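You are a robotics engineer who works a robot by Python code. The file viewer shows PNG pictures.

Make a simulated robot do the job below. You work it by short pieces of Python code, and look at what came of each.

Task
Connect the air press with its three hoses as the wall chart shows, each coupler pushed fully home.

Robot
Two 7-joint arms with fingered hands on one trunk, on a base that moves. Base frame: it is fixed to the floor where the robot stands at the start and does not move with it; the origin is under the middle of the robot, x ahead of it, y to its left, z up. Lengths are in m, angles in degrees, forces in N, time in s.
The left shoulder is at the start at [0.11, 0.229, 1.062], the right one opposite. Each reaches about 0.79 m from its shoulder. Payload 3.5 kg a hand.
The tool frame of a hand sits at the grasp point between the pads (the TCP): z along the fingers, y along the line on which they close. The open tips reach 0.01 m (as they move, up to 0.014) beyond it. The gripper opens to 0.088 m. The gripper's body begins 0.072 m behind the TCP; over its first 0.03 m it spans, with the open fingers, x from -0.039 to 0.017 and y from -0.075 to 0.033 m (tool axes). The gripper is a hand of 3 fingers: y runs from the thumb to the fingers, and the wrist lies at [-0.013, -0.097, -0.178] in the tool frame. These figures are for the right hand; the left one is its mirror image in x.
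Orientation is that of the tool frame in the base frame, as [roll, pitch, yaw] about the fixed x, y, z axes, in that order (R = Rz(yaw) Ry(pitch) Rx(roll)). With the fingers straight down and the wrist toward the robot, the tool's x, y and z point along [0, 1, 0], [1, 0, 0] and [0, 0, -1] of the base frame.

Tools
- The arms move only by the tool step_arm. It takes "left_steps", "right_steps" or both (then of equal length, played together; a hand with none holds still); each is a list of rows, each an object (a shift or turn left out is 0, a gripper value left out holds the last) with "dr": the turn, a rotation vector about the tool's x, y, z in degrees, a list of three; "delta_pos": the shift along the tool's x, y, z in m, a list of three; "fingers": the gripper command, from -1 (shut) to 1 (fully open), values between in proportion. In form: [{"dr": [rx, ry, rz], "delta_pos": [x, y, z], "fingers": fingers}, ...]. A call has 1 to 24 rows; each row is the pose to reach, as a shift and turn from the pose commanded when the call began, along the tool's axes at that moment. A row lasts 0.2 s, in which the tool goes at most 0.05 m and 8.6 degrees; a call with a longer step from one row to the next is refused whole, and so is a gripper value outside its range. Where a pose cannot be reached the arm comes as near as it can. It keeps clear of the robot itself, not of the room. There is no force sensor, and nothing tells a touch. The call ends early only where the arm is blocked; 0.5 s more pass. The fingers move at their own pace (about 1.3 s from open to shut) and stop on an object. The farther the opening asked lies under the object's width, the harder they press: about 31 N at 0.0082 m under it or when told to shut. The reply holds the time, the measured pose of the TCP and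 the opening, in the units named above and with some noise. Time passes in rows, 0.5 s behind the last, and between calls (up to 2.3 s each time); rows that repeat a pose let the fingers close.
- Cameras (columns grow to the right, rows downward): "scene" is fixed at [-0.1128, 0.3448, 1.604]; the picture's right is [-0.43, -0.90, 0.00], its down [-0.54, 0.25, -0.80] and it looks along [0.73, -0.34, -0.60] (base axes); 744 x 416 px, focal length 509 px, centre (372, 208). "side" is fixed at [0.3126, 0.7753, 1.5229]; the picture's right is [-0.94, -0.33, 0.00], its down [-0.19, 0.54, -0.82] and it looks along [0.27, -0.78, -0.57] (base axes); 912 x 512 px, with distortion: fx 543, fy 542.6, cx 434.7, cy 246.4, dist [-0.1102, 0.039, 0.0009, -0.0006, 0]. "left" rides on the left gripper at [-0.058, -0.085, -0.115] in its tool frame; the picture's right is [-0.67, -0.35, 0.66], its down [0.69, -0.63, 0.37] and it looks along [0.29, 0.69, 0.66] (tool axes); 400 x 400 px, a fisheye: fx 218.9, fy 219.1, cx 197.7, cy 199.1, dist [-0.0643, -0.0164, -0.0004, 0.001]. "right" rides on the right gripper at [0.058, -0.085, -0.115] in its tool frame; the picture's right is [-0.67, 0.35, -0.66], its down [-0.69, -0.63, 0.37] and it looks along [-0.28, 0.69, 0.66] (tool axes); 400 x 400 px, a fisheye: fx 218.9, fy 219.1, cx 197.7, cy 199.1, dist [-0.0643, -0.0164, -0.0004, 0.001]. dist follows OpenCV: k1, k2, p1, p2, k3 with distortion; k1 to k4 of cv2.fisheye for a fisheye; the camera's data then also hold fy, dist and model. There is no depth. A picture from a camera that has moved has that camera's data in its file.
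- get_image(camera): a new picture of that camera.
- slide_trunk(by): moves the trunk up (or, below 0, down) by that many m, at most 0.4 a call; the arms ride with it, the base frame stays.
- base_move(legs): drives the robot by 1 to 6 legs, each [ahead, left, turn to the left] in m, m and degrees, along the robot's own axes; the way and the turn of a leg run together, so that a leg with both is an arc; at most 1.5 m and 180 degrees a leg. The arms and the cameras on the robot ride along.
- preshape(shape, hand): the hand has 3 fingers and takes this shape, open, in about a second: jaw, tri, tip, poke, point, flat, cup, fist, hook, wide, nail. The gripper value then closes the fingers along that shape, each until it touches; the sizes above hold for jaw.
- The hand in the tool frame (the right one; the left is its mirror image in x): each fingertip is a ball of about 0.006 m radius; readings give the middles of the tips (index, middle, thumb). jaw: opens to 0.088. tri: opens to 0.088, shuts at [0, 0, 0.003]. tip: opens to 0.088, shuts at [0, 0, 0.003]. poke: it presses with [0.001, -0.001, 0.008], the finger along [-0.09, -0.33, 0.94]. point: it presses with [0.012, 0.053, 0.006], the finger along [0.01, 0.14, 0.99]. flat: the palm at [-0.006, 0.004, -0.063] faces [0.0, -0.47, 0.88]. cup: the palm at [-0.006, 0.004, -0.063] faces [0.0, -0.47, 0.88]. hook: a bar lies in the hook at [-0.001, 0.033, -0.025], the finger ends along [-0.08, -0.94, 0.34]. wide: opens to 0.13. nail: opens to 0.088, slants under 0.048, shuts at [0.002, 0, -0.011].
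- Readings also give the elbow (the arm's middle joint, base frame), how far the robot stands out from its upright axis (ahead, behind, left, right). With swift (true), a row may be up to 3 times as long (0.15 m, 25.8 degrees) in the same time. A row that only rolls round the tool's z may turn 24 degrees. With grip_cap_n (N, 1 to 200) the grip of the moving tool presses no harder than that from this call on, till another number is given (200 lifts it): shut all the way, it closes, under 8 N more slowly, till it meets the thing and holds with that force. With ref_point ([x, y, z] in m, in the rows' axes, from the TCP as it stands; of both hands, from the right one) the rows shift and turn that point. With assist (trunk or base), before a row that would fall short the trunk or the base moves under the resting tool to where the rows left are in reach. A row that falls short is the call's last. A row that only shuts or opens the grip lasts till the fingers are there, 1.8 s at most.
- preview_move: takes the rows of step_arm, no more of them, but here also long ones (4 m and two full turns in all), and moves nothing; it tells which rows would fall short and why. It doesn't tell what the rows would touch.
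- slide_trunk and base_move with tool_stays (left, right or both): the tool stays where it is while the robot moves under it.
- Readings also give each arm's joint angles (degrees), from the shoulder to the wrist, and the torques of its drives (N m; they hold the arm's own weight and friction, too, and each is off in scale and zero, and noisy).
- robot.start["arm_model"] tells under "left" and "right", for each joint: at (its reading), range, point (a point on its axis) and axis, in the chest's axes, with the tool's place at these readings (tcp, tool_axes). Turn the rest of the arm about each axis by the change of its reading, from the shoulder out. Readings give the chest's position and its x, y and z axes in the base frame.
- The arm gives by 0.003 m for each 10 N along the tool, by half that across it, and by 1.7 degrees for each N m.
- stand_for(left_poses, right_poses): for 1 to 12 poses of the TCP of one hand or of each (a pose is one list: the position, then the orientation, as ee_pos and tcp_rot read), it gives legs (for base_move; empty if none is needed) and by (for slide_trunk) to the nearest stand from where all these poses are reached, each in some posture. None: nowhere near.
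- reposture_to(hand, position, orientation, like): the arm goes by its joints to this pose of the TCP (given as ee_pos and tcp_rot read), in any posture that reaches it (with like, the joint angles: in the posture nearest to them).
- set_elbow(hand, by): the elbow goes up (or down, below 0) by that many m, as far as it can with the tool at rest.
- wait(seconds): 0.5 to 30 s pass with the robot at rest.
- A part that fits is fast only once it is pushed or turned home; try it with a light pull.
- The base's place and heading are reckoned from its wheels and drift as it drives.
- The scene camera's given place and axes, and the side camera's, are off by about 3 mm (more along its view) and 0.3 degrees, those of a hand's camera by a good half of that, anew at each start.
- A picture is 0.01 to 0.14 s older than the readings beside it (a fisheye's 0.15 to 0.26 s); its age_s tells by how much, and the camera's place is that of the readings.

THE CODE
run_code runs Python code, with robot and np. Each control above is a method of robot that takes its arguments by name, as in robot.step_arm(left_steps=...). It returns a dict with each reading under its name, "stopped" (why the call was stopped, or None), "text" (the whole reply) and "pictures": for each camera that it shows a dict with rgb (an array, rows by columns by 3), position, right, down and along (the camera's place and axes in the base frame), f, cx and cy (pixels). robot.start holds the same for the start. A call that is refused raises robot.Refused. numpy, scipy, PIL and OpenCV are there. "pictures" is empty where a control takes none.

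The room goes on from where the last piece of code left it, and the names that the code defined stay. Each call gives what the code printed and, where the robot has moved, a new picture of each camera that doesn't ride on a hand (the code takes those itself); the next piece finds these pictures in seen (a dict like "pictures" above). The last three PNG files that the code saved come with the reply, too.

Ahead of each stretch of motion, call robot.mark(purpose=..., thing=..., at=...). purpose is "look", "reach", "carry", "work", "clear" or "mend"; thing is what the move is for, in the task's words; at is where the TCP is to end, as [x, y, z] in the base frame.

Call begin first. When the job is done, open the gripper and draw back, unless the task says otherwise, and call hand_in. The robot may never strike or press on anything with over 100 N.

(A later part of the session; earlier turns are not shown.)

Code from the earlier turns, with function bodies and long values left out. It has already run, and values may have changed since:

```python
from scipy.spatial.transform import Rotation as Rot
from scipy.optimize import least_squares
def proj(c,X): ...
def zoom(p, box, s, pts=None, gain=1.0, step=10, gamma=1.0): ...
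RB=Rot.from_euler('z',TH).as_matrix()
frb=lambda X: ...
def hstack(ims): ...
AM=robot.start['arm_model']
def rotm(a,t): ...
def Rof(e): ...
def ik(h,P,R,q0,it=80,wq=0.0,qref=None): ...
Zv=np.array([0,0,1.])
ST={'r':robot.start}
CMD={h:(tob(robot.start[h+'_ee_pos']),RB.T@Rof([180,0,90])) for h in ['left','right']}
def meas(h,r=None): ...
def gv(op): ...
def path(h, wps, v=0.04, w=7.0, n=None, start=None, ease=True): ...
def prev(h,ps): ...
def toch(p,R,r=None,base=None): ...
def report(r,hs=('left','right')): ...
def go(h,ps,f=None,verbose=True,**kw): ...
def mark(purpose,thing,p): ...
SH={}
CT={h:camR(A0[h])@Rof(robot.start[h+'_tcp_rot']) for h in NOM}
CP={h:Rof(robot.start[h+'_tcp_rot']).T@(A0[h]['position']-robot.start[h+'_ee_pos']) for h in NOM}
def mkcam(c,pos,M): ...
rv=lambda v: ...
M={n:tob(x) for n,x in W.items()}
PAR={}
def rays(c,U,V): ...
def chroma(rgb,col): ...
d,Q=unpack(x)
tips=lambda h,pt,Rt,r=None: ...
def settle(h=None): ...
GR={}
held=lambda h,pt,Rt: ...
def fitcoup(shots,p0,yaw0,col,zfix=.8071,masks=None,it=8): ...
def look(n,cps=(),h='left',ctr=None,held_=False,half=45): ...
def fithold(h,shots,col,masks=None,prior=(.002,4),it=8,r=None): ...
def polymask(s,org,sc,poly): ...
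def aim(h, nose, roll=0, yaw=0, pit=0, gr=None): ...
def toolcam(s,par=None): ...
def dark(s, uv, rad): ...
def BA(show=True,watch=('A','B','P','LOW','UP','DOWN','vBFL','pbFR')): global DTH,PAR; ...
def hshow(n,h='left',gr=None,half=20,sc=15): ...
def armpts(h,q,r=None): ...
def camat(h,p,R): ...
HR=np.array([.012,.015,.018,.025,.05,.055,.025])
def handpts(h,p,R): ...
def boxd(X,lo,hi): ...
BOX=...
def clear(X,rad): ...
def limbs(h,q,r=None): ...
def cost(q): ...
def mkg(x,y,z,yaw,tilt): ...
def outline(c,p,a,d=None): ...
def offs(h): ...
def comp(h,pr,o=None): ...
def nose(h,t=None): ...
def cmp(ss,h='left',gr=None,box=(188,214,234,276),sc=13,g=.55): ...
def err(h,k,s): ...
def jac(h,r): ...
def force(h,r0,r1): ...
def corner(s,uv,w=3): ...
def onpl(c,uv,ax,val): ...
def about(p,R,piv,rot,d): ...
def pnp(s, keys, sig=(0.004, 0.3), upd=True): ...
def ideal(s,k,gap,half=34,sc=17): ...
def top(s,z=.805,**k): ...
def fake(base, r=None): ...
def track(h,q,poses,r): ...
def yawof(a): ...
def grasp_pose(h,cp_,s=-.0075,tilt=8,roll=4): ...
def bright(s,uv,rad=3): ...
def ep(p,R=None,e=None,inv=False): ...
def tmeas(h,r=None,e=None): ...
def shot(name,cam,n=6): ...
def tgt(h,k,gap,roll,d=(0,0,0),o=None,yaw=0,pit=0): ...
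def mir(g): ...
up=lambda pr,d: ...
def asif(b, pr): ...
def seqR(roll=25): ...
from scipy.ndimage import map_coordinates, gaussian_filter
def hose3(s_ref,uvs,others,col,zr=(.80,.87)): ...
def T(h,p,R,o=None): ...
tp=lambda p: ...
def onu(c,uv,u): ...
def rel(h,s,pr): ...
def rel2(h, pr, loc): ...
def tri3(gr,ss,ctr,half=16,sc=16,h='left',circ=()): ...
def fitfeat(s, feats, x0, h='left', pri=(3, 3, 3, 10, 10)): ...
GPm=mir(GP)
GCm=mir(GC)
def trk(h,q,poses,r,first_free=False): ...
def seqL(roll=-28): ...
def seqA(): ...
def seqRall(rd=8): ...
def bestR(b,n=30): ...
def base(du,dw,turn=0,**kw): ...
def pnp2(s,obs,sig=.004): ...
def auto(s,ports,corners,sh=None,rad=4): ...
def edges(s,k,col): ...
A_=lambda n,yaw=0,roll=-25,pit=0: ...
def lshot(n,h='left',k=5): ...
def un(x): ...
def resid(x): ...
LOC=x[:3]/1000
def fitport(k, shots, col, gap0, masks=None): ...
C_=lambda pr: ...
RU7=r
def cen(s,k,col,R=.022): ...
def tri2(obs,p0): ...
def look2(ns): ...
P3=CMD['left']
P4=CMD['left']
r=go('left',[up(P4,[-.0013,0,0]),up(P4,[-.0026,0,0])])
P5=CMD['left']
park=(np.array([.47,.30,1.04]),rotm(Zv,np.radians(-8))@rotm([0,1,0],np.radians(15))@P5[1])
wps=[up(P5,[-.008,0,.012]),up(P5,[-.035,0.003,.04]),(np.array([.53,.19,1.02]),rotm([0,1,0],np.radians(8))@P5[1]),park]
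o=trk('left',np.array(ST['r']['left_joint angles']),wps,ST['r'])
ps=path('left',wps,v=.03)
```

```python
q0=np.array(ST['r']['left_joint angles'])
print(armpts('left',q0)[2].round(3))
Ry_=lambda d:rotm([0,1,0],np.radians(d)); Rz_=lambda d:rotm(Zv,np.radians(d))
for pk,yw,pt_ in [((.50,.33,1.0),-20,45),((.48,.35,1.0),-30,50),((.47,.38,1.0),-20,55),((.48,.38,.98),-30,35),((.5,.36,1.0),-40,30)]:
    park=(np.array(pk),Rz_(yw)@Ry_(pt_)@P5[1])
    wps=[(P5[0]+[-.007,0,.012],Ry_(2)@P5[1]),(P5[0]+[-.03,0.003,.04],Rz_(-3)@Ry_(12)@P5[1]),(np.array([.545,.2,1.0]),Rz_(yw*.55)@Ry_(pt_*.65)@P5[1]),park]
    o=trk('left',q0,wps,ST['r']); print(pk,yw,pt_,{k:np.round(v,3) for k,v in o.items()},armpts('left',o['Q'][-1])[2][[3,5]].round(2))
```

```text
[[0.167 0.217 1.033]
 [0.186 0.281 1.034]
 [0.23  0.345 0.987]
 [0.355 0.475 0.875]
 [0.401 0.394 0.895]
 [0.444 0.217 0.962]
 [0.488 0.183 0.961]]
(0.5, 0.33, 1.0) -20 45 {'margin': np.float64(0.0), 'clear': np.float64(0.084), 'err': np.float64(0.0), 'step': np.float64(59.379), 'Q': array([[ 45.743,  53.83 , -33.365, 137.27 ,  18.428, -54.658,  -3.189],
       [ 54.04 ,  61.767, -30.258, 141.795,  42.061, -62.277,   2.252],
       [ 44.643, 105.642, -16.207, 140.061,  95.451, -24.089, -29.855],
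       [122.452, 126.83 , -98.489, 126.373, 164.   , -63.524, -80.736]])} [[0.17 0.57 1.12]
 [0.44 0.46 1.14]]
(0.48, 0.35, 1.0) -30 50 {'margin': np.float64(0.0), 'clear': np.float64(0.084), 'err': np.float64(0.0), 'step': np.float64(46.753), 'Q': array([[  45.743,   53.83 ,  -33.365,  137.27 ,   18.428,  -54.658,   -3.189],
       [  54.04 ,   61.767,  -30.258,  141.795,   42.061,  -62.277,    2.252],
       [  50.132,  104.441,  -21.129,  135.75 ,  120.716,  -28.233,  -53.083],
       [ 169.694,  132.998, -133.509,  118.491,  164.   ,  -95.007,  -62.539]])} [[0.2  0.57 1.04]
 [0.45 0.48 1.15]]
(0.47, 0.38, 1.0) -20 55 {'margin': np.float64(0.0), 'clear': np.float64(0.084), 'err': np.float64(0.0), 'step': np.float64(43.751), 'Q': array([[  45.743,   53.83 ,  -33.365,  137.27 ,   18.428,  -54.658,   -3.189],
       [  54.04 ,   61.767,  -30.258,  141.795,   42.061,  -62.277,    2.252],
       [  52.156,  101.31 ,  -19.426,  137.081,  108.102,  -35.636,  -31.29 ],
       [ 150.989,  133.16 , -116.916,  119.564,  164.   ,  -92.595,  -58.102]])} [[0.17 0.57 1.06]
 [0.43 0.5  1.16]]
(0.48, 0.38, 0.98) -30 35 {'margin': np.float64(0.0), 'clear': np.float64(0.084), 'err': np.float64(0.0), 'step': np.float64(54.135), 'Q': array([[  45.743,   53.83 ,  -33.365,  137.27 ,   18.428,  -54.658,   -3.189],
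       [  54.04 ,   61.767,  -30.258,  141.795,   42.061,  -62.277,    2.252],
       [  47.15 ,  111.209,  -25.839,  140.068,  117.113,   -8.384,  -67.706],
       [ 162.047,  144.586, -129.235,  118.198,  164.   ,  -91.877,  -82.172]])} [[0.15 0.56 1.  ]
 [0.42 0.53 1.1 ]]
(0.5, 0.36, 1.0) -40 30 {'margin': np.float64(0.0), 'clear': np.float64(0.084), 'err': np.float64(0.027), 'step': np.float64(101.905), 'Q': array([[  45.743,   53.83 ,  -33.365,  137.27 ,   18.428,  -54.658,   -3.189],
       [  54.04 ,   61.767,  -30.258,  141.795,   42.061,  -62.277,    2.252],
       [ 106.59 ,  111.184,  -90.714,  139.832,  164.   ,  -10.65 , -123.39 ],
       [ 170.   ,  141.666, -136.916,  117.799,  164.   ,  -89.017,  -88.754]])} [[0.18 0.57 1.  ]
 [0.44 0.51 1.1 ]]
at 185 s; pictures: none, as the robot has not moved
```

```python
res=[]
for pk in [(.56,.34,1.0),(.55,.36,.98),(.54,.38,1.0),(.56,.33,1.03)]:
  for yw in (0,15,30):
    for pt_ in (10,25,40):
        park=(np.array(pk),Rz_(yw)@Ry_(pt_)@P5[1])
        wps=[(P5[0]+[-.007,0,.012],Ry_(2)@P5[1]),(P5[0]+[-.027,0.004,.038],Ry_(11)@P5[1]),(np.array([.57,.2,.995]),Rz_(yw*.3)@Ry_(11+(pt_-11)*.6+3)@P5[1]),park]
        o=trk('left',q0,wps,ST['r']); res.append((o['margin'],o['step'],o['err'],pk,yw,pt_,o['Q'],wps))
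res.sort(key=lambda x:x[1]-x[0]+x[2]*1e3)
for x in res[:6]: print(np.round(x[:3],3),x[3:6],x[6].round(0)[1:])
```

```text
[ 0.    15.761  0.   ] ((0.56, 0.34, 1.0), 30, 40) [[ 53.  58. -30. 142.  39. -67.   4.]
 [ 51.  71.  -9. 143.  80. -82.  13.]
 [ 19.  82.  27. 138.  92. -83.  17.]]
[ 0.    15.761  0.   ] ((0.55, 0.36, 0.98), 30, 40) [[ 53.  58. -30. 142.  39. -67.   4.]
 [ 51.  71.  -9. 143.  80. -82.  13.]
 [ 10.  76.  33. 139.  91. -83.  11.]]
[ 0.    15.761  0.   ] ((0.54, 0.38, 1.0), 30, 40) [[ 53.  58. -30. 142.  39. -67.   4.]
 [ 51.  71.  -9. 143.  80. -82.  13.]
 [  7.  75.  42. 138.  99. -86.   7.]]
[ 0.    15.761  0.   ] ((0.56, 0.33, 1.03), 30, 40) [[ 53.  58. -30. 142.  39. -67.   4.]
 [ 51.  71.  -9. 143.  80. -82.  13.]
 [ 26.  86.  25. 137.  98. -86.  20.]]
[ 0.    18.047  0.   ] ((0.56, 0.34, 1.0), 0, 25) [[ 53.  58. -30. 142.  39. -67.   4.]
 [ 39.  71.  -2. 143.  74. -65.  -6.]
 [  1.  73.  39. 131. 111. -57. -47.]]
[ 0.    18.047  0.   ] ((0.55, 0.36, 0.98), 0, 25) [[ 53.  58. -30. 142.  39. -67.   4.]
 [ 39.  71.  -2. 143.  74. -65.  -6.]
 [ -3.  68.  42. 131. 114. -59. -54.]]
at 185 s; pictures: none, as the robot has not moved
```

```python
park=(np.array([.56,.35,1.0]),Rz_(15)@Ry_(38)@P5[1])
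wps=[(P5[0]+[-.006,0,.012],Ry_(3)@P5[1]),(P5[0]+[-.022,0.004,.036],Ry_(13)@P5[1]),(np.array([.578,.2,.995]),Rz_(0)@Ry_(32)@P5[1]),park]
o=trk('left',q0,wps,ST['r']); print(o)
ps=path('left',wps,v=.035); print(len(ps)); prev('left',ps)
print(np.array([p[0] for p in ps]).round(3))
```

```text
{'margin': np.float64(2.6295027618892846), 'clear': np.float64(0.0862438854051305), 'err': np.float64(1.1169888731338647e-05), 'step': np.float64(24.126036229126107), 'Q': array([[ 46.4475,  54.1569, -33.3624, 137.1297,  20.1165, -55.3039,  -2.8109],
       [ 54.5594,  59.001 , -30.5832, 140.7258,  41.9208, -67.1861,   4.1434],
       [ 52.4685,  87.1946, -16.885 , 137.8296,  82.7243, -52.9449,  -2.9763],
       [  2.6314,  82.4637,  38.8332, 131.8765, 103.5631, -65.6504, -15.2155]])}
11
every row is in reach
left fingertips at the last pose, as now bent (base frame): [[0.4, 0.524, 0.999], [0.414, 0.526, 1.008], [0.397, 0.531, 1.0]]
[[0.617 0.114 0.94 ]
 [0.609 0.114 0.954]
 [0.598 0.118 0.97 ]
 [0.589 0.139 0.982]
 [0.582 0.177 0.992]
 [0.576 0.213 0.996]
 [0.571 0.247 0.998]
 [0.566 0.283 0.999]
 [0.562 0.319 1.   ]
 [0.56  0.342 1.   ]
 [0.56  0.35  1.   ]]
at 185 s; pictures: scene, side
```

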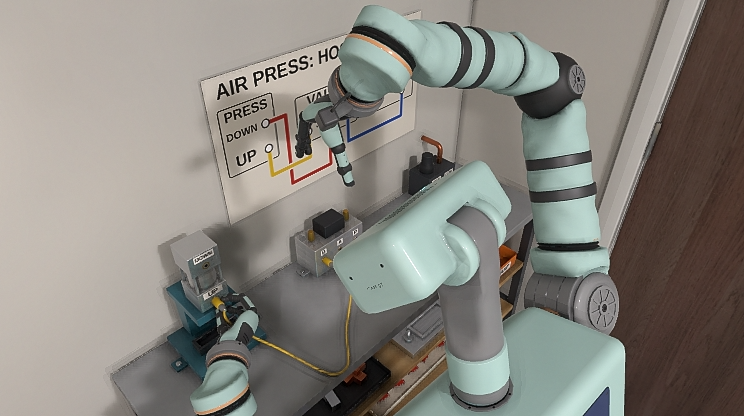

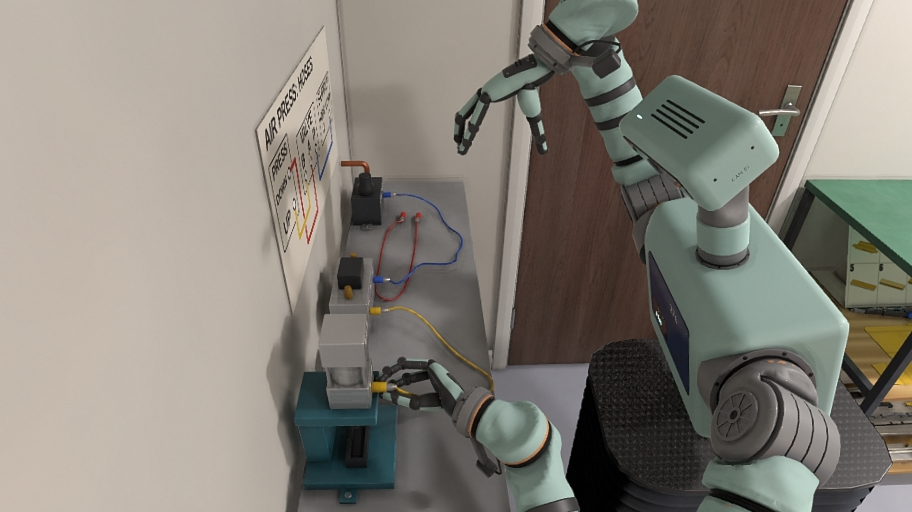

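```python
mark('clear','yellow coupler at UP',park[0])
r=go('left',[P5],gv(.04),verbose=False)
r=go('left',ps,gv(.05))
lshot('75')
print(edges('s75','UP','yellow'),edges('s75','B','yellow'),edges('s75','P','blue'),edges('s75','LOW','blue'))
look2(['67','74','75']).save('a.png')
zoom(SH['l75'],(0,0,400,400),2,gamma=.7,step=50).save('b.png')
```

```text
left t 188.8 tcp [0.5601 0.3506 1.0032] err mm [0.1 0.6 3.2] rot err [-0.1  0.2 -0.4] open 0.0479 
  q [1.5, 83.5, 41.2, 131.8, 105.4, -65.9, -15.3] elbow [0.211 0.581 1.008] tq [3.15, 8.58, 5.03, -0.91, -0.2, 0.42, 0.07] 
  tips [[-0.0055, 0.0316, 0.0029], [0.0101, 0.032, 0.0025], [0.0003, -0.0317, 0.0022]]
[ 0.6 20.5] [ 0.8 20.8] [ 1.2 20.4] [ 2.  21.6]
at 189 s; pictures: scene, side, a.png, b.png
```

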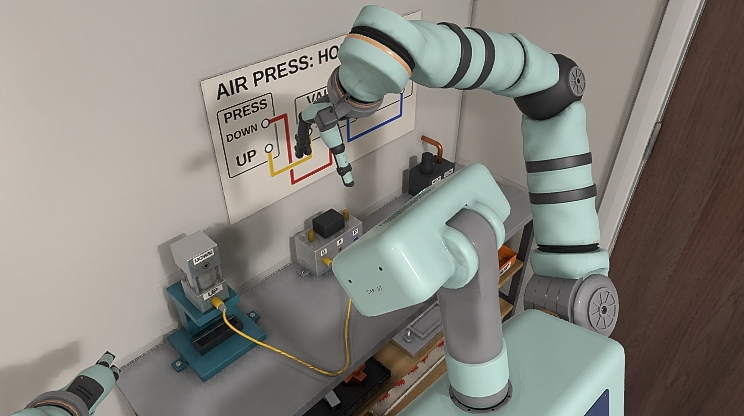

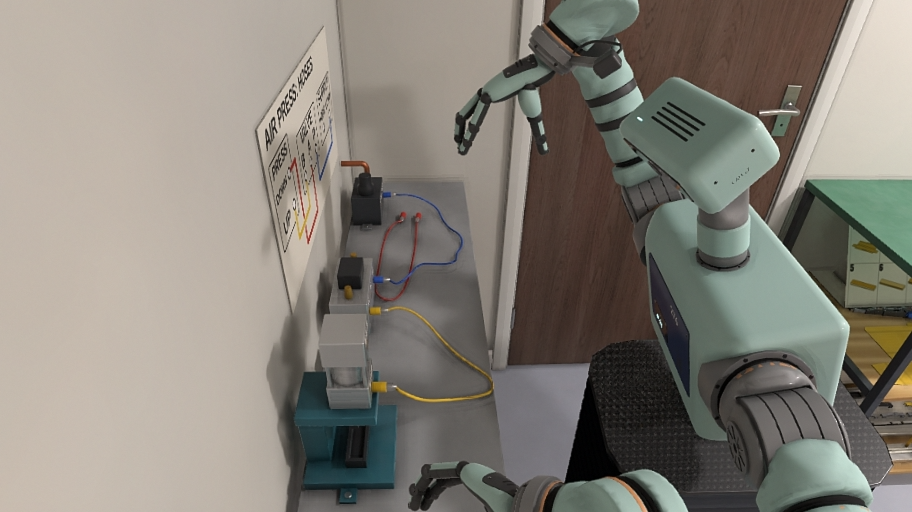

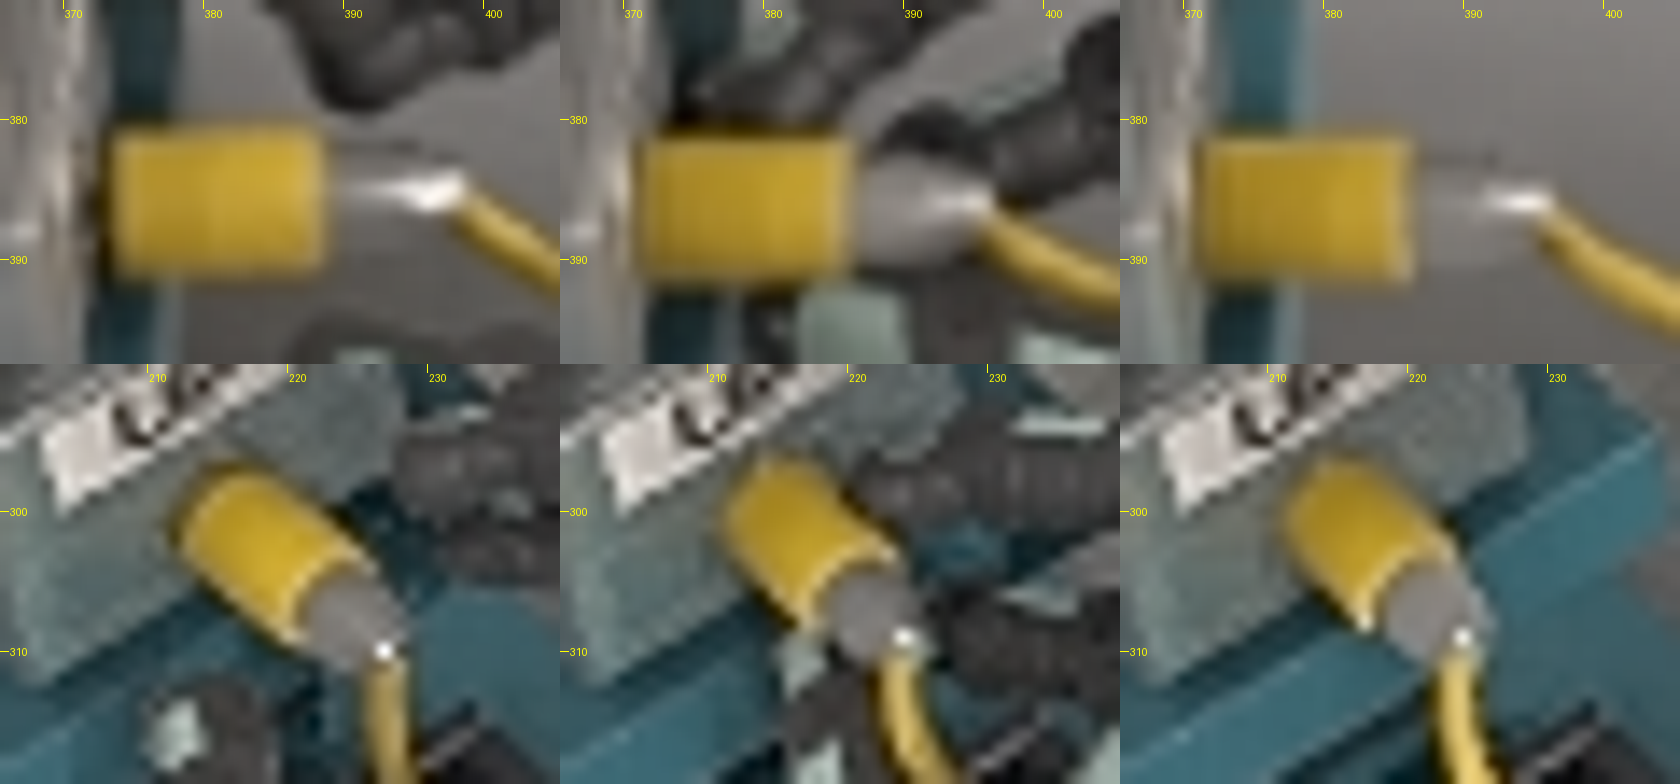

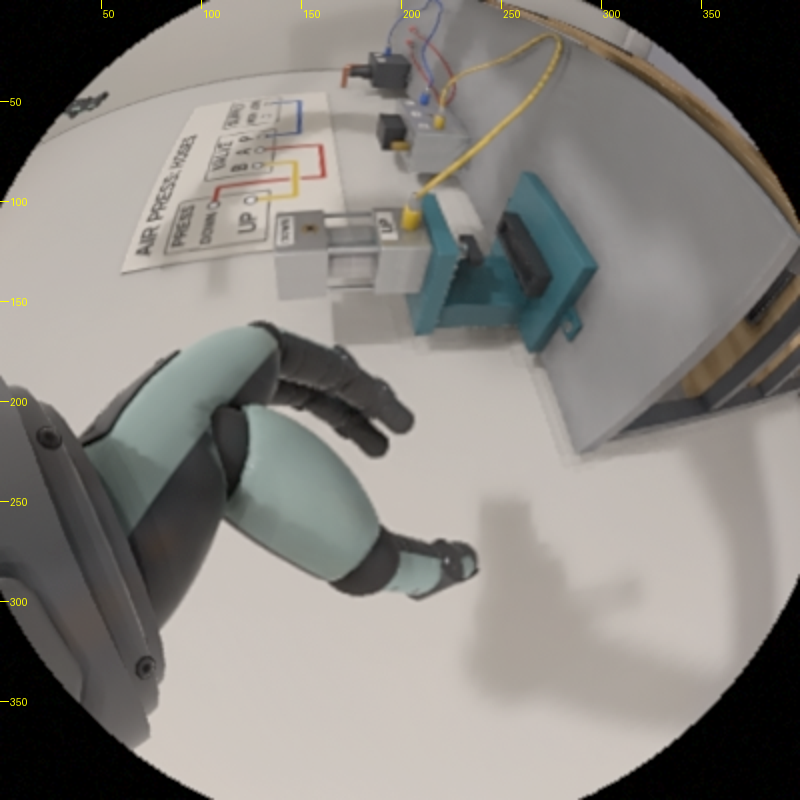

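```python
print(BOX); print(GCm,GPm,GR); print(Q)
r=ST['r']; qR=np.array(r['right_joint angles']); print(qR, AM['right']['range'])
print(meas('right'), armpts('right',qR)[2].round(3))
sq=seqRall()
qh,e=ik('right',*toch(*sq[0],r),np.array([53,95,-43,82,96,-50,24.])); print(qh,e,sq[0])
o=trk('right',qh,sq[1:],r); print({k:np.round(v,3) for k,v in o.items()})
print(HR)
```

```text
[([0.45, -0.77, 0], [0.77, 0.3, 0.802]), ([0.765, -2, 0], [2, 2, 3]), ([-2, -2, 0], [2, -0.765, 3]), ([0.67, -0.63, 0.8], [0.74, -0.519, 0.88]), ([0.685, -0.61, 0.8], [0.77, -0.53, 0.95]), ([0.67, -0.276, 0.8], [0.74, -0.133, 0.877]), ([0.685, -0.262, 0.8], [0.725, -0.146, 0.913]), ([0.641, 0.087, 0.9], [0.7, 0.143, 1.053]), ([0.634, 0.069, 0.9], [0.75, 0.163, 0.925]), ([0.614, 0.046, 0.8], [0.76, 0.186, 0.818])]
(array([-0.0082, -0.0015,  0.007 ]), array([-0.9879, -0.0698,  0.1388])) (array([-0.0084, -0.0022,  0.0048]), array([-0.9448, -0.2588,  0.2008])) {'left': (array([ 0.0074, -0.0003,  0.0055]), array([ 0.9923, -0.0399,  0.1169]))}
{'B1': (array([0.5679, 0.0799, 0.8071]), array([0.1367, 0.9906, 0.    ])), 'B2': (array([0.5363, 0.0852, 0.8079]), array([0.213 , 0.9771, 0.    ])), 'Y1': (array([ 0.6752, -0.0489,  0.8079]), array([0.6806, 0.7326, 0.    ])), 'Y2': (array([ 0.6465, -0.0237,  0.8079]), array([0.6607, 0.7507, 0.    ])), 'R1': (array([ 0.617 , -0.5505,  0.8079]), array([-0.1157, -0.9933,  0.    ])), 'R2': (array([ 0.5787, -0.546 ,  0.8079]), array([-0.1209, -0.9927,  0.    ]))}
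[ 163.8   54.2  -83.6   93.  -109.3  121.2 -147.2] [[-66.0, 170.0], [-23.0, 147.0], [-147.0, 147.0], [2.0, 144.0], [-164.0, 164.0], [-164.0, 164.0], [-172.0, 172.0]]
(array([ 0.465 , -0.0043,  1.2413]), array([[ 0.0646,  0.9979, -0.0037],
       [ 0.9979, -0.0646, -0.0033],
       [-0.0035, -0.0035, -1.    ]])) [[ 0.143 -0.128  1.032]
 [ 0.155 -0.185  1.066]
 [ 0.195 -0.219  1.14 ]
 [ 0.294 -0.272  1.32 ]
 [ 0.325 -0.195  1.369]
 [ 0.362 -0.012  1.421]
 [ 0.395 -0.014  1.377]]
[ 52.6776  94.3977 -43.3386  81.8183  94.9089 -49.4562  24.1997] 3.5752277535766024e-07 (array([ 0.6186, -0.5432,  0.8555]), array([[ 0.1242,  0.9909,  0.0525],
       [ 0.9825, -0.1154, -0.1462],
       [-0.1388,  0.0698, -0.9879]]))
{'margin': np.float64(17.581), 'clear': np.float64(0.048), 'err': np.float64(0.0), 'step': np.float64(10.922), 'Q': array([[  49.613,   91.186,  -44.997,   80.679,   89.516,  -43.746,   24.769],
       [  50.676,   94.582,  -43.971,   82.78 ,   93.23 ,  -46.521,   24.715],
       [  54.456,   92.21 ,  -34.349,   96.054,  129.991,  -62.832,  -24.157],
       [  68.595,   69.42 ,  -39.944,   94.156,  137.142,  -84.74 ,  -36.44 ],
       [  72.402,   59.858,  -42.439,   77.416,  138.769,  -92.185,  -46.023],
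       [  74.808,   56.381,  -42.564,   71.663,  140.677,  -99.701,  -55.572],
       [  76.478,   64.573,  -41.254,   83.503,  146.419, -100.762,  -46.852],
       [  46.093,  105.66 ,  -39.942,   91.128,  100.199,  -46.536,   25.968],
       [  41.441,   99.344,  -43.687,   90.224,   86.992,  -37.269,   30.281],
       [  43.729,  102.955,  -42.171,   91.202,   93.825,  -41.354,   27.952],
       [  75.125,   82.412,  -33.457,  116.59 ,  123.212,  -78.582,   11.77 ],
       [ 104.139,   31.791,  -45.704,   85.603,  124.049,  -87.273,    2.22 ],
       [ 105.393,   24.776,  -43.666,   66.541,  128.772,  -95.289,  -19.61 ]])}
[0.012 0.015 0.018 0.025 0.05  0.055 0.025]
at 189 s; pictures: none, as the robot has not moved
```

```python
r=ST['r']; pS=meas('right')[0]
for tg in [(.45,-.42,1.02),(.42,-.40,1.05),(.48,-.46,1.0),(.5,-.48,.98),(.45,-.35,1.1),(.52,-.5,.96)]:
    o=trk('right',qh,[(np.array(tg),sq[0][1])],r); qt=o['Q'][-1]
    cl=[];dev=[];X_=[]
    for t in np.linspace(0,1,41):
        q=qR+t*(qt-qR); X,rad=limbs('right',q,r); cl.append(clear(X,rad).min()); p=armpts('right',q,r)[0]; d=np.array(tg)-pS; s=np.clip((p-pS)@d/(d@d),0,1); dev.append(np.linalg.norm(p-pS-s*d)); X_.append(p)
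    print(tg,qt.round(0),'margin',round(o['margin'],1),'clear',round(min(cl),3),'dev',round(max(dev),3),'max u',np.max(X_,0).round(2),np.min(X_,0).round(2))
```

```text
(0.45, -0.42, 1.02) [ 59. 146. -45. 127. 121. -44.  33.] margin 1.3 clear 0.136 dev 0.208 max u [ 0.6  -0.    1.32] [ 0.45 -0.43  1.02]
(0.42, -0.4, 1.05) [ 75. 147. -47. 130. 126. -59.  37.] margin 0.4 clear 0.157 dev 0.226 max u [0.58 0.01 1.36] [ 0.42 -0.41  1.05]
(0.48, -0.46, 1.0) [ 55. 138. -46. 118. 118. -42.  28.] margin 8.8 clear 0.101 dev 0.214 max u [0.64 0.   1.3 ] [ 0.46 -0.46  1.  ]
(0.5, -0.48, 0.98) [ 51. 133. -45. 113. 115. -41.  28.] margin 14.3 clear 0.08 dev 0.216 max u [0.66 0.   1.29] [ 0.46 -0.48  0.98]
(0.45, -0.35, 1.1) [ 62. 140. -22. 124. 133. -71.  51.] margin 6.6 clear 0.154 dev 0.246 max u [0.58 0.02 1.41] [ 0.43 -0.37  1.1 ]
(0.52, -0.5, 0.96) [ 49. 127. -45. 108. 112. -41.  27.] margin 20.4 clear 0.057 dev 0.223 max u [0.68 0.01 1.29] [ 0.46 -0.5   0.96]
at 189 s; pictures: none, as the robot has not moved
```

```python
tg=np.array([.48,-.46,1.0]); Rt=sq[0][1]
eul=Rot.from_matrix(RB@Rt).as_euler('xyz',degrees=True); print(eul, np.abs(Rof(eul)-RB@Rt).max())
mark('reach','red hose, first coupler',grasp_pose('right',Q['R1'])[0])
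try:
    r=robot.reposture_to(hand='right',position=[float(x) for x in frb(tg)],orientation=[float(x) for x in eul],like=[55.,134.,-46.,118.,115.,-42.,28.])
    print(r['text']); ST['r']=r; CMD['right']=(tg,Rt); report(r)
except robot.Refused as e: print('refused',e)
```

```text
[175.9608   7.9804 103.4969] 2.7755575615628914e-16
t: 193.6
left_ee_pos: [0.4011, 0.525, 1.0021]
left_tcp_rot: [169.8, -41.3, 48.9]
left_opening: 0.0479
left_shape: jaw
left_fingertips: [[-0.0055, 0.0316, 0.0029], [0.0101, 0.032, 0.0025], [0.0003, -0.0317, 0.0022]]
left_joint angles: [1.5, 83.4, 40.5, 131.8, 104.8, -65.5, -15.4]
left_joint torques: [2.87, 8.45, 5.26, -0.95, -0.15, 0.47, 0.04]
left_elbow: [-0.0083, 0.6194, 1.01]
right_ee_pos: [0.6124, -0.2596, 1.0009]
right_tcp_rot: [176.0, 8.0, 103.6]
right_opening: 0.0877
right_shape: jaw
right_fingertips: [[0.0049, 0.0497, 0.0012], [-0.0091, 0.0503, 0.0029], [0.0005, -0.0498, 0.0018]]
right_joint angles: [56.6, 138.1, -47.3, 118.6, 117.9, -42.9, 28.4]
right_joint torques: [3.03, 8.69, 4.01, -2.92, -0.15, 0.34, -0.06]
right_elbow: [0.2302, -0.3609, 1.2271]
trunk travel left (down, up): [-0.128, 0.326]
robot x, y, heading: [0.0414, 0.0685, 17.2]
stands out: [0.512, 0.262, 0.61, 0.541]
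chest position: [0.0949, 0.0868, 1.0428]
chest axes: [[0.9196, 0.2781, -0.2777], [-0.2895, 0.9572, 0.0], [0.2658, 0.0804, 0.9607]]
left t 193.6 tcp [0.5608 0.3493 1.0021] err mm [ 0.8 -0.7  2.1] rot err [ 0.2  0.3 -0.2] open 0.0479 
  q [1.5, 83.4, 40.5, 131.8, 104.8, -65.5, -15.4] elbow [0.211 0.582 1.01 ] tq [2.87, 8.45, 5.26, -0.95, -0.15, 0.47, 0.04] 
  tips [[-0.0055, 0.0316, 0.0029], [0.0101, 0.032, 0.0025], [0.0003, -0.0317, 0.0022]]
right t 193.6 tcp [ 0.4811 -0.4593  1.0009] err mm [1.1 0.7 0.9] rot err [-0.   0.   0.1] open 0.0877 
  q [56.6, 138.1, -47.3, 118.6, 117.9, -42.9, 28.4] elbow [ 0.088 -0.419  1.227] tq [3.03, 8.69, 4.01, -2.92, -0.15, 0.34, -0.06] 
  tips [[0.0049, 0.0497, 0.0012], [-0.0091, 0.0503, 0.0029], [0.0005, -0.0498, 0.0018]]
at 194 s; pictures: scene, side
```

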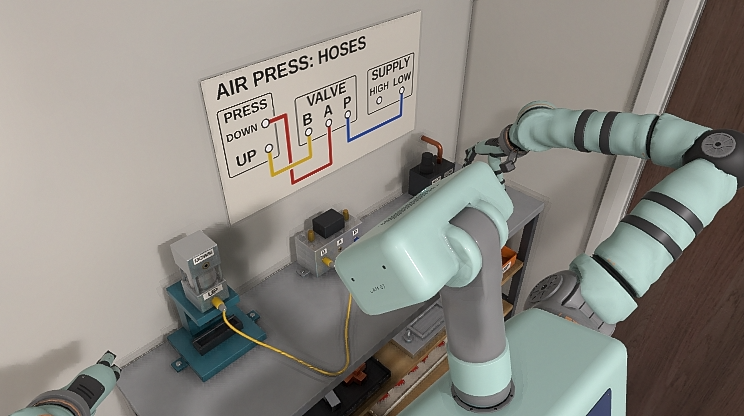

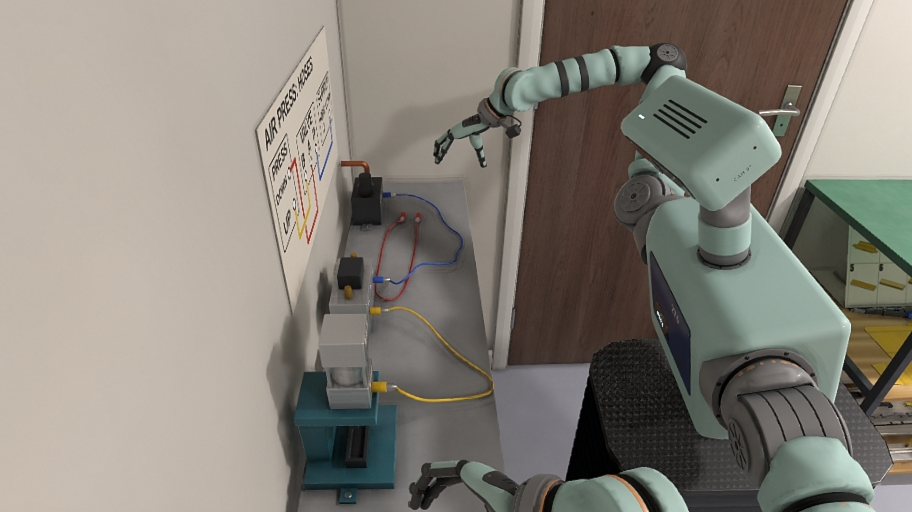

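```python
def rshot(n,k=5,others=True):
    shot('r'+n,'right',k)
    if others: shot('c'+n,'scene',k); shot('s'+n,'side',k)
rshot('76')
print({k:np.round(v,4) for k,v in PAR.items() if not k.startswith('shot')})
print({k:np.round(v,4) for k,v in M.items()})
c=toolcam('r76')[0]
zoom(SH['r76'],(0,0,400,400),4,gamma=.7,step=20,pts=[proj(c,v)[0]-.5 for v in M.values()]+[proj(c,Q[k][0])[0]-.5 for k in('R1','R2')]).save('a.png')
```

```text
{'scene': array([ 0.0004,  0.0033, -0.0002,  0.0011,  0.0015,  0.001 ]), 'side': array([ 0.0018, -0.0009,  0.001 ,  0.0009,  0.0028,  0.0035]), 'left': array([-0.0011,  0.0034,  0.0009,  0.0008, -0.0004, -0.0013]), 'right': array([-0.0007, -0.0012, -0.0019, -0.0005,  0.0018,  0.0005]), 'ep1': array([ 0.0001, -0.0044,  0.    ,  0.0002, -0.0002,  0.003 ]), 'ep2': array([0., 0., 0., 0., 0., 0.])}
{'pTBL': array([0.6967, 0.1421, 1.0528]), 'pTBR': array([0.6964, 0.0878, 1.0528]), 'pTFR': array([0.6412, 0.0878, 1.0528]), 'pTFL': array([0.6411, 0.142 , 1.0528]), 'DOWN': array([0.6411, 0.1158, 1.0243]), 'UP': array([0.6412, 0.1158, 0.9425]), 'pbFR': array([0.6136, 0.0465, 0.8178]), 'pbFL': array([0.6136, 0.1847, 0.8178]), 'boltR': array([0.6781, 0.0339, 0.8084]), 'boltL': array([0.678 , 0.197 , 0.8084]), 'Y1': array([ 0.6751, -0.0488,  0.807 ]), 'Y2': array([ 0.6472, -0.0229,  0.807 ]), 'B1': array([0.5842, 0.0836, 0.807 ]), 'B2': array([0.5441, 0.0833, 0.8071]), 'R1': array([ 0.6147, -0.5496,  0.8071]), 'R2': array([ 0.5769, -0.546 ,  0.8071]), 'vTFL': array([ 0.6698, -0.1326,  0.8781]), 'vTBL': array([ 0.739 , -0.1326,  0.8781]), 'brL': array([ 0.7051, -0.153 ,  0.9018]), 'brR': array([ 0.7051, -0.2561,  0.9018]), 'B': array([ 0.6699, -0.1555,  0.8401]), 'A': array([ 0.67  , -0.2038,  0.8401]), 'P': array([ 0.67  , -0.2521,  0.8401]), 'sTFL': array([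 0.6701, -0.5198,  0.8784]), 'sTBL': array([ 0.7372, -0.5198,  0.8784]), 'sTFR': array([ 0.6701, -0.6282,  0.8784]), 'sBFL': array([ 0.6701, -0.5198,  0.8021]), 'sBBL': array([ 0.7396, -0.5198,  0.8021]), 'cDOWN': array([ 0.7678, -0.1172,  1.153 ]), 'cUP': array([ 0.7678, -0.1172,  1.099 ]), 'cB': array([ 0.7679, -0.2183,  1.0957]), 'cA': array([ 0.7679, -0.2739,  1.0957]), 'cP': array([ 0.7679, -0.3302,  1.0957]), 'cHIGH': array([ 0.7679, -0.4306,  1.0956]), 'HIGH': array([ 0.67  , -0.5491,  0.84  ]), 'LOW': array([ 0.6701, -0.6017,  0.8401]), 'pbbFR': array([0.6137, 0.0465, 0.8021]), 'pbbFL': array([0.6136, 0.1847, 0.8021]), 'vBFL': array([ 0.6697, -0.1326,  0.8021]), 'vbolt': array([ 0.7047, -0.1202,  0.805 ]), 'lA1': array([ 0.67  , -0.2118,  0.8685]), 'lA2': array([ 0.67  , -0.212 ,  0.8555]), 'lA3': array([ 0.67  , -0.1958,  0.8557]), 'lA4': array([ 0.67  , -0.1959,  0.8686]), 'lB1': array([ 0.6699, -0.1633,  0.8688]), 'lB2': array([ 0.67  , -0.1637,  0.8557]), 'lP1': array([ 0.67  , -0.2598,  0.8688]), 'lP2': array([ 0.67  , -0.2602,  0.8561]), 'lP3': array([ 0.67  , -0.2439,  0.8558]), 'lP4': array([ 0.67  , -0.2438,  0.8693]), 'cLOW': array([ 0.7679, -0.5094,  1.0956]), 'sBFR': array([ 0.6701, -0.6282,  0.8021]), 'lH1': array([ 0.67  , -0.5674,  0.8691]), 'lH2': array([ 0.67  , -0.5669,  0.8556]), 'lH3': array([ 0.67  , -0.531 ,  0.8557]), 'lH4': array([ 0.67  , -0.5312,  0.8689]), 'lL1': array([ 0.6701, -0.6194,  0.8691]), 'lL2': array([ 0.6701, -0.618 ,  0.8554]), 'lL3': array([ 0.67  , -0.5838,  0.8558]), 'lL4': array([ 0.67  , -0.585 ,  0.8692]), 'lB3': array([ 0.6699, -0.147 ,  0.8695]), 'lB4': array([ 0.6699, -0.1478,  0.8555])}
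at 194 s; pictures: a.png
```

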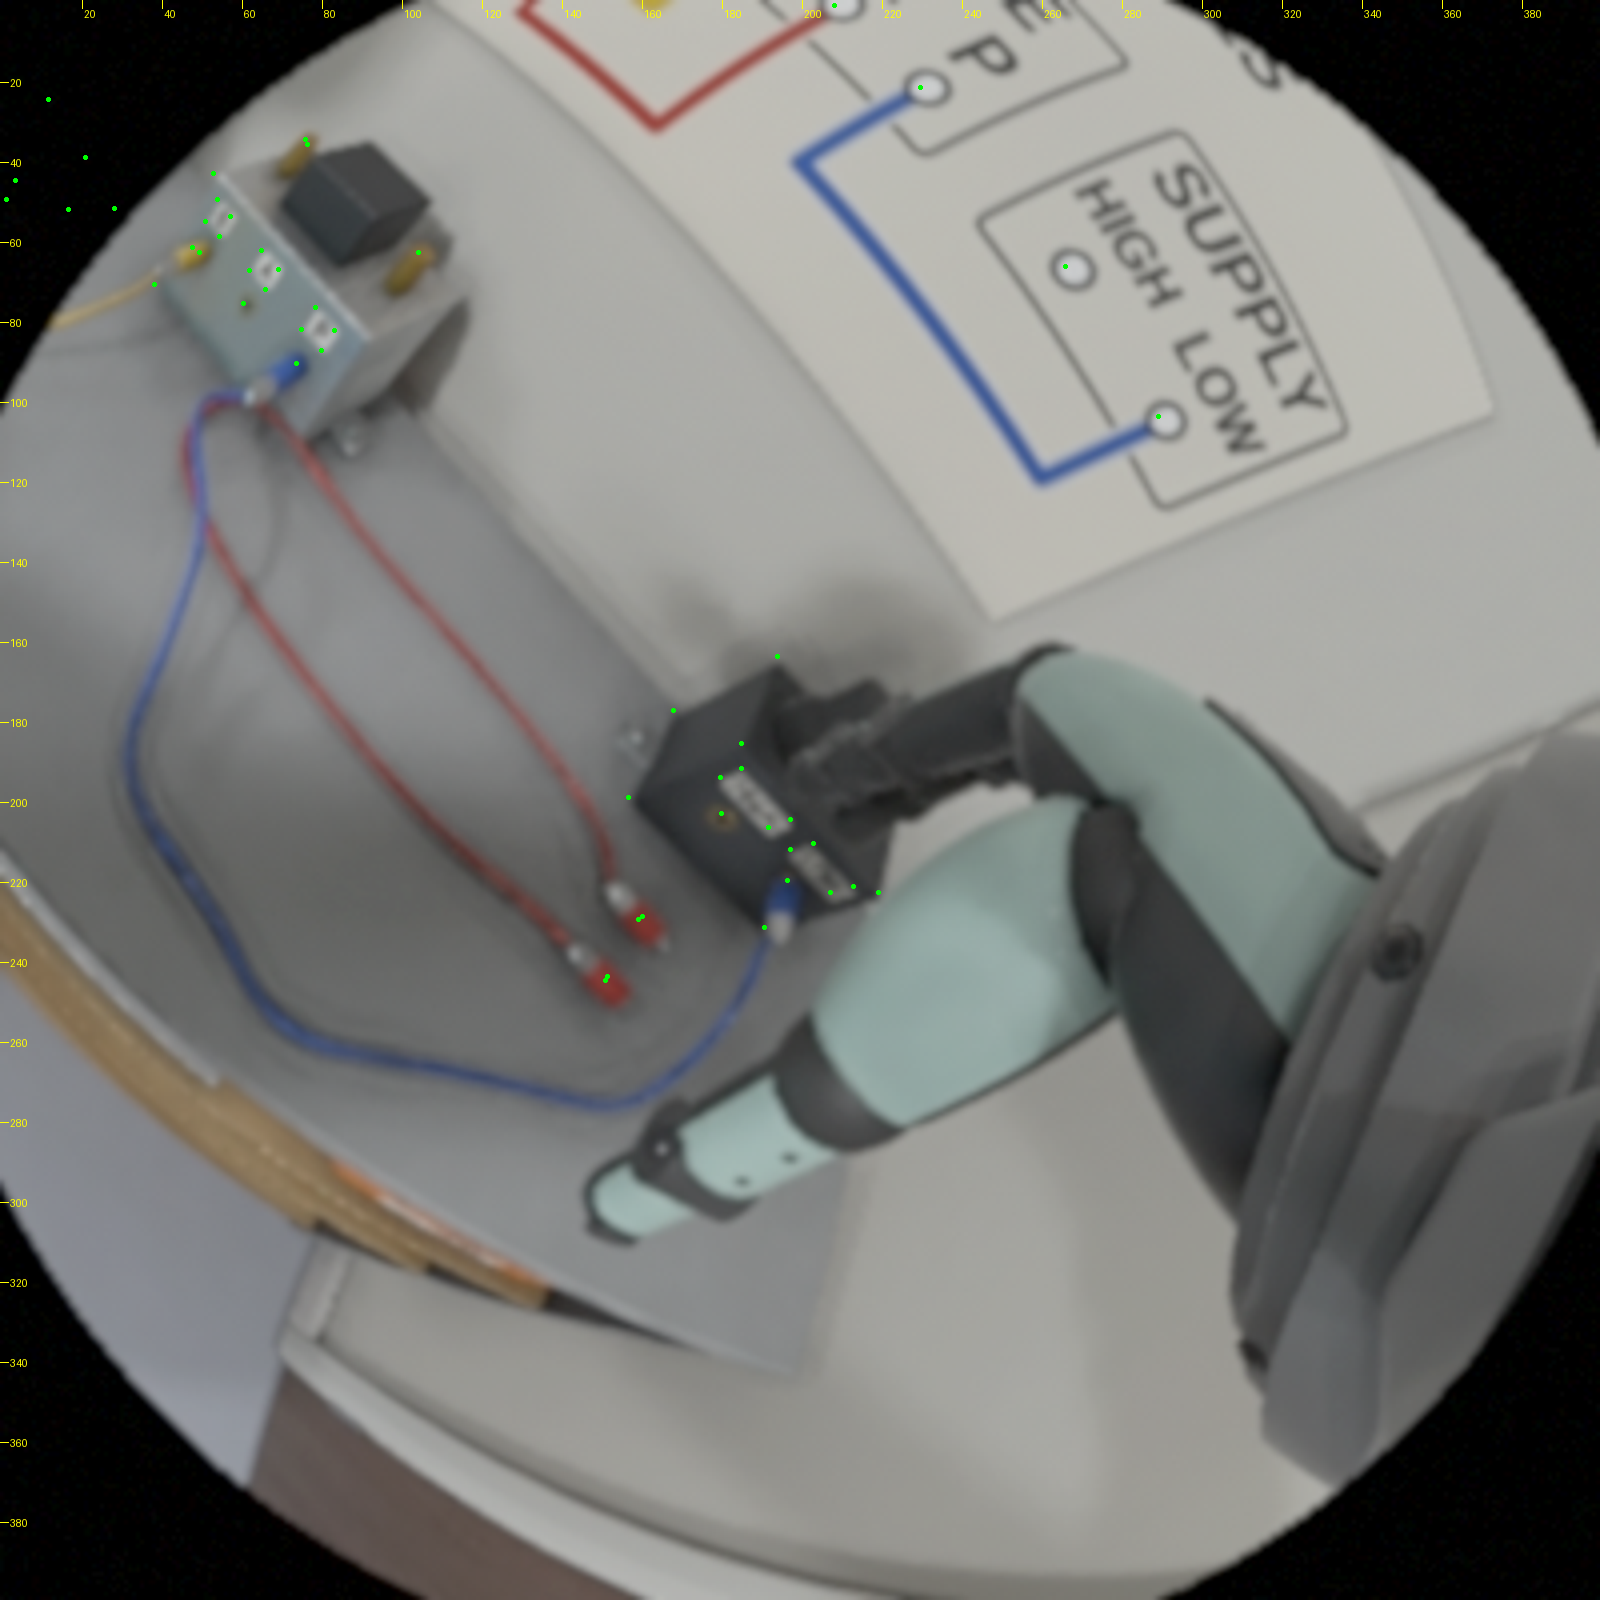

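```python
for s in('0left','l1','l2','0right','r8','r76'):
    r_=SH[s]['r']; h=SH[s]['cam']; print(s,r_[h+'_fingertips'],SH[s]['cx'],SH[s]['cy'])
shot('r76b','right',24)
L=dict(rgb=SH['0left']['rgb'][:,::-1].copy())
hstack([zoom(L,(130,140,400,390),3,gamma=.6,step=20),zoom(SH['r76b'],(130,140,400,390),3,gamma=.6,step=20)]).save('a.png')
print(CP,CT)
```

```text
0left [[-0.0052, 0.0485, 0.0022], [0.0086, 0.05, 0.0026], [0.0001, -0.0501, 0.001]] 197.7 199.1
l1 [[-0.0052, 0.0186, 0.003], [0.0087, 0.0206, 0.0037], [-0.0001, -0.021, 0.0034]] 197.7 199.1
l2 [[-0.0053, 0.0171, 0.0038], [0.0095, 0.0172, 0.003], [0.0001, -0.0179, 0.0017]] 197.7 199.1
0right [[0.0049, 0.0497, 0.0012], [-0.0091, 0.0503, 0.0029], [0.0005, -0.0498, 0.0018]] 197.7 199.1
r8 [[0.0049, 0.0497, 0.0012], [-0.0091, 0.0503, 0.0029], [0.0005, -0.0498, 0.0018]] 197.7 199.1
r76 [[0.0049, 0.0497, 0.0012], [-0.0091, 0.0503, 0.0029], [0.0005, -0.0498, 0.0018]] 197.7 199.1
{'left': array([-0.0578, -0.0851, -0.1157]), 'right': array([ 0.0598, -0.0856, -0.1166])} {'left': array([[-0.6709, -0.3467,  0.6555],
       [ 0.684 , -0.6306,  0.3667],
       [ 0.2862,  0.6944,  0.6602]]), 'right': array([[-0.6696,  0.3491, -0.6556],
       [-0.6858, -0.6296,  0.3651],
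       [-0.2853,  0.6941,  0.661 ]])}
at 194 s; pictures: a.png
```

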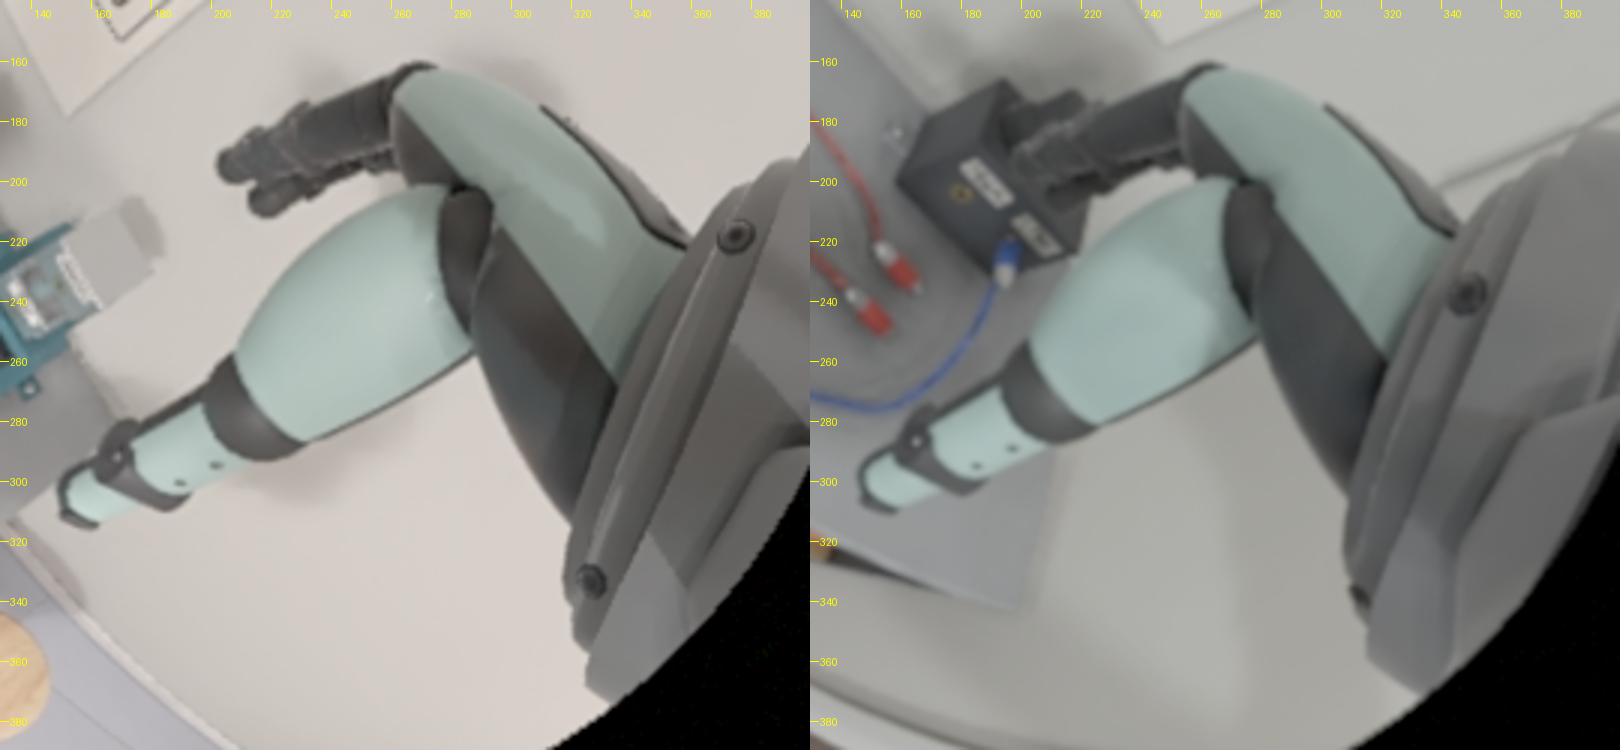

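```python
def tcam(h,par=None):
    par=par or PAR; v=par[h]; s='0left' if h=='left' else 'r76'
    return mkcam(SH[s],CP[h]+v[:3],CT[h]@rv(v[3:]).T)
SH['Lm']=L
def patch(uvL,uvR,hw=7):
    gl=gaussian_filter(L['rgb'].astype(float).mean(2),.9); gr=SH['r76b']['rgb'].astype(float).mean(2)
    Y,X=np.mgrid[-hw:hw+1,-hw:hw+1]; T=map_coordinates(gl,[Y+uvL[1],X+uvL[0]],order=1); T=(T-T.mean())/T.std(); best=(-9,)
    for dx in np.arange(-2.5,2.6,.1):
        for dy in np.arange(-2.5,2.6,.1):
            I=map_coordinates(gr,[Y+uvR[1]+dy,X+uvR[0]+dx],order=1); sc=((I-I.mean())/I.std()*T).mean()
            if sc>best[0]: best=(sc,uvR[0]+dx,uvR[1]+dy)
    return best
FE=[((168.7,291.5),(165,286.7),.007,5),((189.5,300.3),(185.3,294.8),.003,4),((201.5,294.3),(197,289),.003,4),((283,201.5),(274,200),.012,7),((207.5,258),(203,254),.008,6),((231,287),(225,282),-.002,6),((261,172),(254,172),.014,6),((288,252),(279,248),.0,7),((358,222),(345,218),.012,6),((310,175),(301,175),.0,5),((153,303),(149,298),.003,7),((269,163),(262,163),.008,6)]
cl=tcam('left'); HF=[]
for a,b,x0,hw in FE:
    sc,u,v=patch(a,b,hw); d=rays(cl,np.array(400-(a[0]+.5)),np.array(a[1]+.5))*[-1,1,1]; o=cl['position']*[-1,1,1]; X=o+d*(x0-o[0])/d[0]
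    HF.append((X,np.array([u+.5,v+.5]),sc)); print(a,round(sc,2),np.round([u,v],1),X.round(3),(proj(tcam('right'),X)[0]-[u+.5,v+.5]).round(1))
print(cl['position'],tcam('right')['position'])
```

```text
(168.7, 291.5) 0.96 [165.3 286.4] [ 0.007 -0.045 -0.016] [-0.7 -1.7]
(189.5, 300.3) 0.96 [184.8 294.7] [ 0.003 -0.049 -0.031] [-0.3 -2.2]
(201.5, 294.3) 0.88 [196.7 288.4] [ 0.003 -0.046 -0.038] [-0.8 -2. ]
(283, 201.5) 0.98 [274.8 199.6] [ 0.012 -0.013 -0.081] [-2.1 -1.9]
(207.5, 258) 0.66 [201.3 254. ] [ 0.008 -0.028 -0.038] [ 0.5 -2. ]
(231, 287) 0.99 [225.  281.3] [-0.002 -0.04  -0.05 ] [-1.1 -2. ]
(261, 172) 0.99 [254.3 171.9] [ 0.014  0.019 -0.065] [-1.3 -1.2]
(288, 252) 0.98 [279.2 247.2] [ 0.    -0.029 -0.078] [-1.7 -2. ]
(358, 222) 0.92 [345.2 217.8] [ 0.012 -0.038 -0.11 ] [-3.9 -2.8]
(310, 175) 0.95 [301.5 175. ] [ 0.     0.017 -0.089] [-1.6 -1.6]
(153, 303) 0.94 [149.5 297.8] [ 0.003 -0.051  0.003] [-0.1 -1.1]
(269, 163) 0.98 [262.2 162.9] [ 0.008  0.038 -0.064] [-1.  -0.6]
[-0.0589 -0.0817 -0.1148] [ 0.0591 -0.0868 -0.1184]
at 194 s; pictures: none, as the robot has not moved
```

```python
s='r76b'; c=toolcam(s)[0]
def chrom_c(s,uv,rad,col='yellow'):
    ch=chroma(SH[s]['rgb'],col); SH['_']=dict(rgb=np.repeat((200-ch)[...,None],3,2)); return dark('_',uv,rad)
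OB={}
OB['A']=(chrom_c(s,proj(c,M['A'])[0]+[.5,.5],4),.3); OB['HIGH']=(chrom_c(s,proj(c,M['HIGH'])[0]+[.5,1],6),.3)
for k in('cP','cHIGH','cLOW'): OB[k]=(bright(s,proj(c,M[k])[0]+[1.8,.8],4),.3)
for k,(o,g) in OB.items(): print(k,o.round(1),(proj(c,M[k])[0]-o).round(1))
OBS_R={s:OB}
def fitR(OBS,upd=False,sp=.0012):
    ss=list(OBS)
    def un(x): return {**PAR,'right':x[:6],**{'shot'+s_:np.r_[x[6:9]+x[9+6*i:12+6*i],x[12+6*i:15+6*i]] for i,s_ in enumerate(ss)}}
    def f(x):
        par=un(x); ct=tcam('right',par)
        o=[(proj(ct,X)[0]-uv)/(.5 if sc>.9 else 1.2) for X,uv,sc in HF]
        for s_ in ss:
            c=toolcam(s_,par)[0]; o+=[(proj(c,M[k])[0]-u)/g for k,(u,g) in OBS[s_].items()]
        o+=[x[:3]/.003,x[3:6]/np.radians(.25),x[6:9]/np.array([.002,.002,.001])]
        for i in range(len(ss)): o+=[x[9+6*i:12+6*i]/.0007,x[12+6*i:15+6*i]/np.radians(.1)]
        return np.concatenate(o)
    so=least_squares(f,np.r_[PAR['right'],np.zeros(3+6*len(ss))],loss='soft_l1',x_scale=.001); x=so.x; par=un(x)
    print('right',(x[:3]*1000).round(1),np.degrees(x[3:6]).round(2),'loc',(x[6:9]*1000).round(1),'cost',round(so.cost,1))
    for i,s_ in enumerate(ss):
        c=toolcam(s_,par)[0]; print(s_,(par['shot'+s_][:3]*1000).round(1),np.degrees(par['shot'+s_][3:]).round(2),{k:(proj(c,M[k])[0]-u).round(1).tolist() for k,(u,g) in OBS[s_].items()})
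    print(np.array([proj(tcam('right',par),X)[0]-uv for X,uv,sc in HF]).round(1).T)
    if upd: PAR.update(par)
    return x
PAR0=dict(PAR)
x=fitR(OBS_R)
```

```text
A [62.  76.2] [-1.1 -0.3]
HIGH [180.8 204.4] [-0.5 -1.1]
cP [231.9  22. ] [-1.7 -0.2]
cHIGH [268.3  67.4] [-1.9 -0.7]
cLOW [291.6 105.3] [-1.9 -1.1]
right [-0.5 -0.1 -1.1] [ 0.07  0.02 -0.14] loc [ 0.9  1.1 -0.2] cost 7.2
r76b [ 1.   1.2 -0.2] [0.04 0.04 0.04] {'A': [-0.6, -0.4], 'HIGH': [0.4, -0.0], 'cP': [0.1, 0.1], 'cHIGH': [-0.1, 0.1], 'cLOW': [-0.2, 0.0]}
[[-0.3  0.2 -0.1 -0.2  1.3 -0.1  0.3  0.1 -0.8  0.3  0.   0.5]
 [ 0.  -0.2  0.1 -0.2 -0.2  0.2 -0.2  0.3 -0.  -0.4  0.4  0.2]]
at 194 s; pictures: none, as the robot has not moved
```

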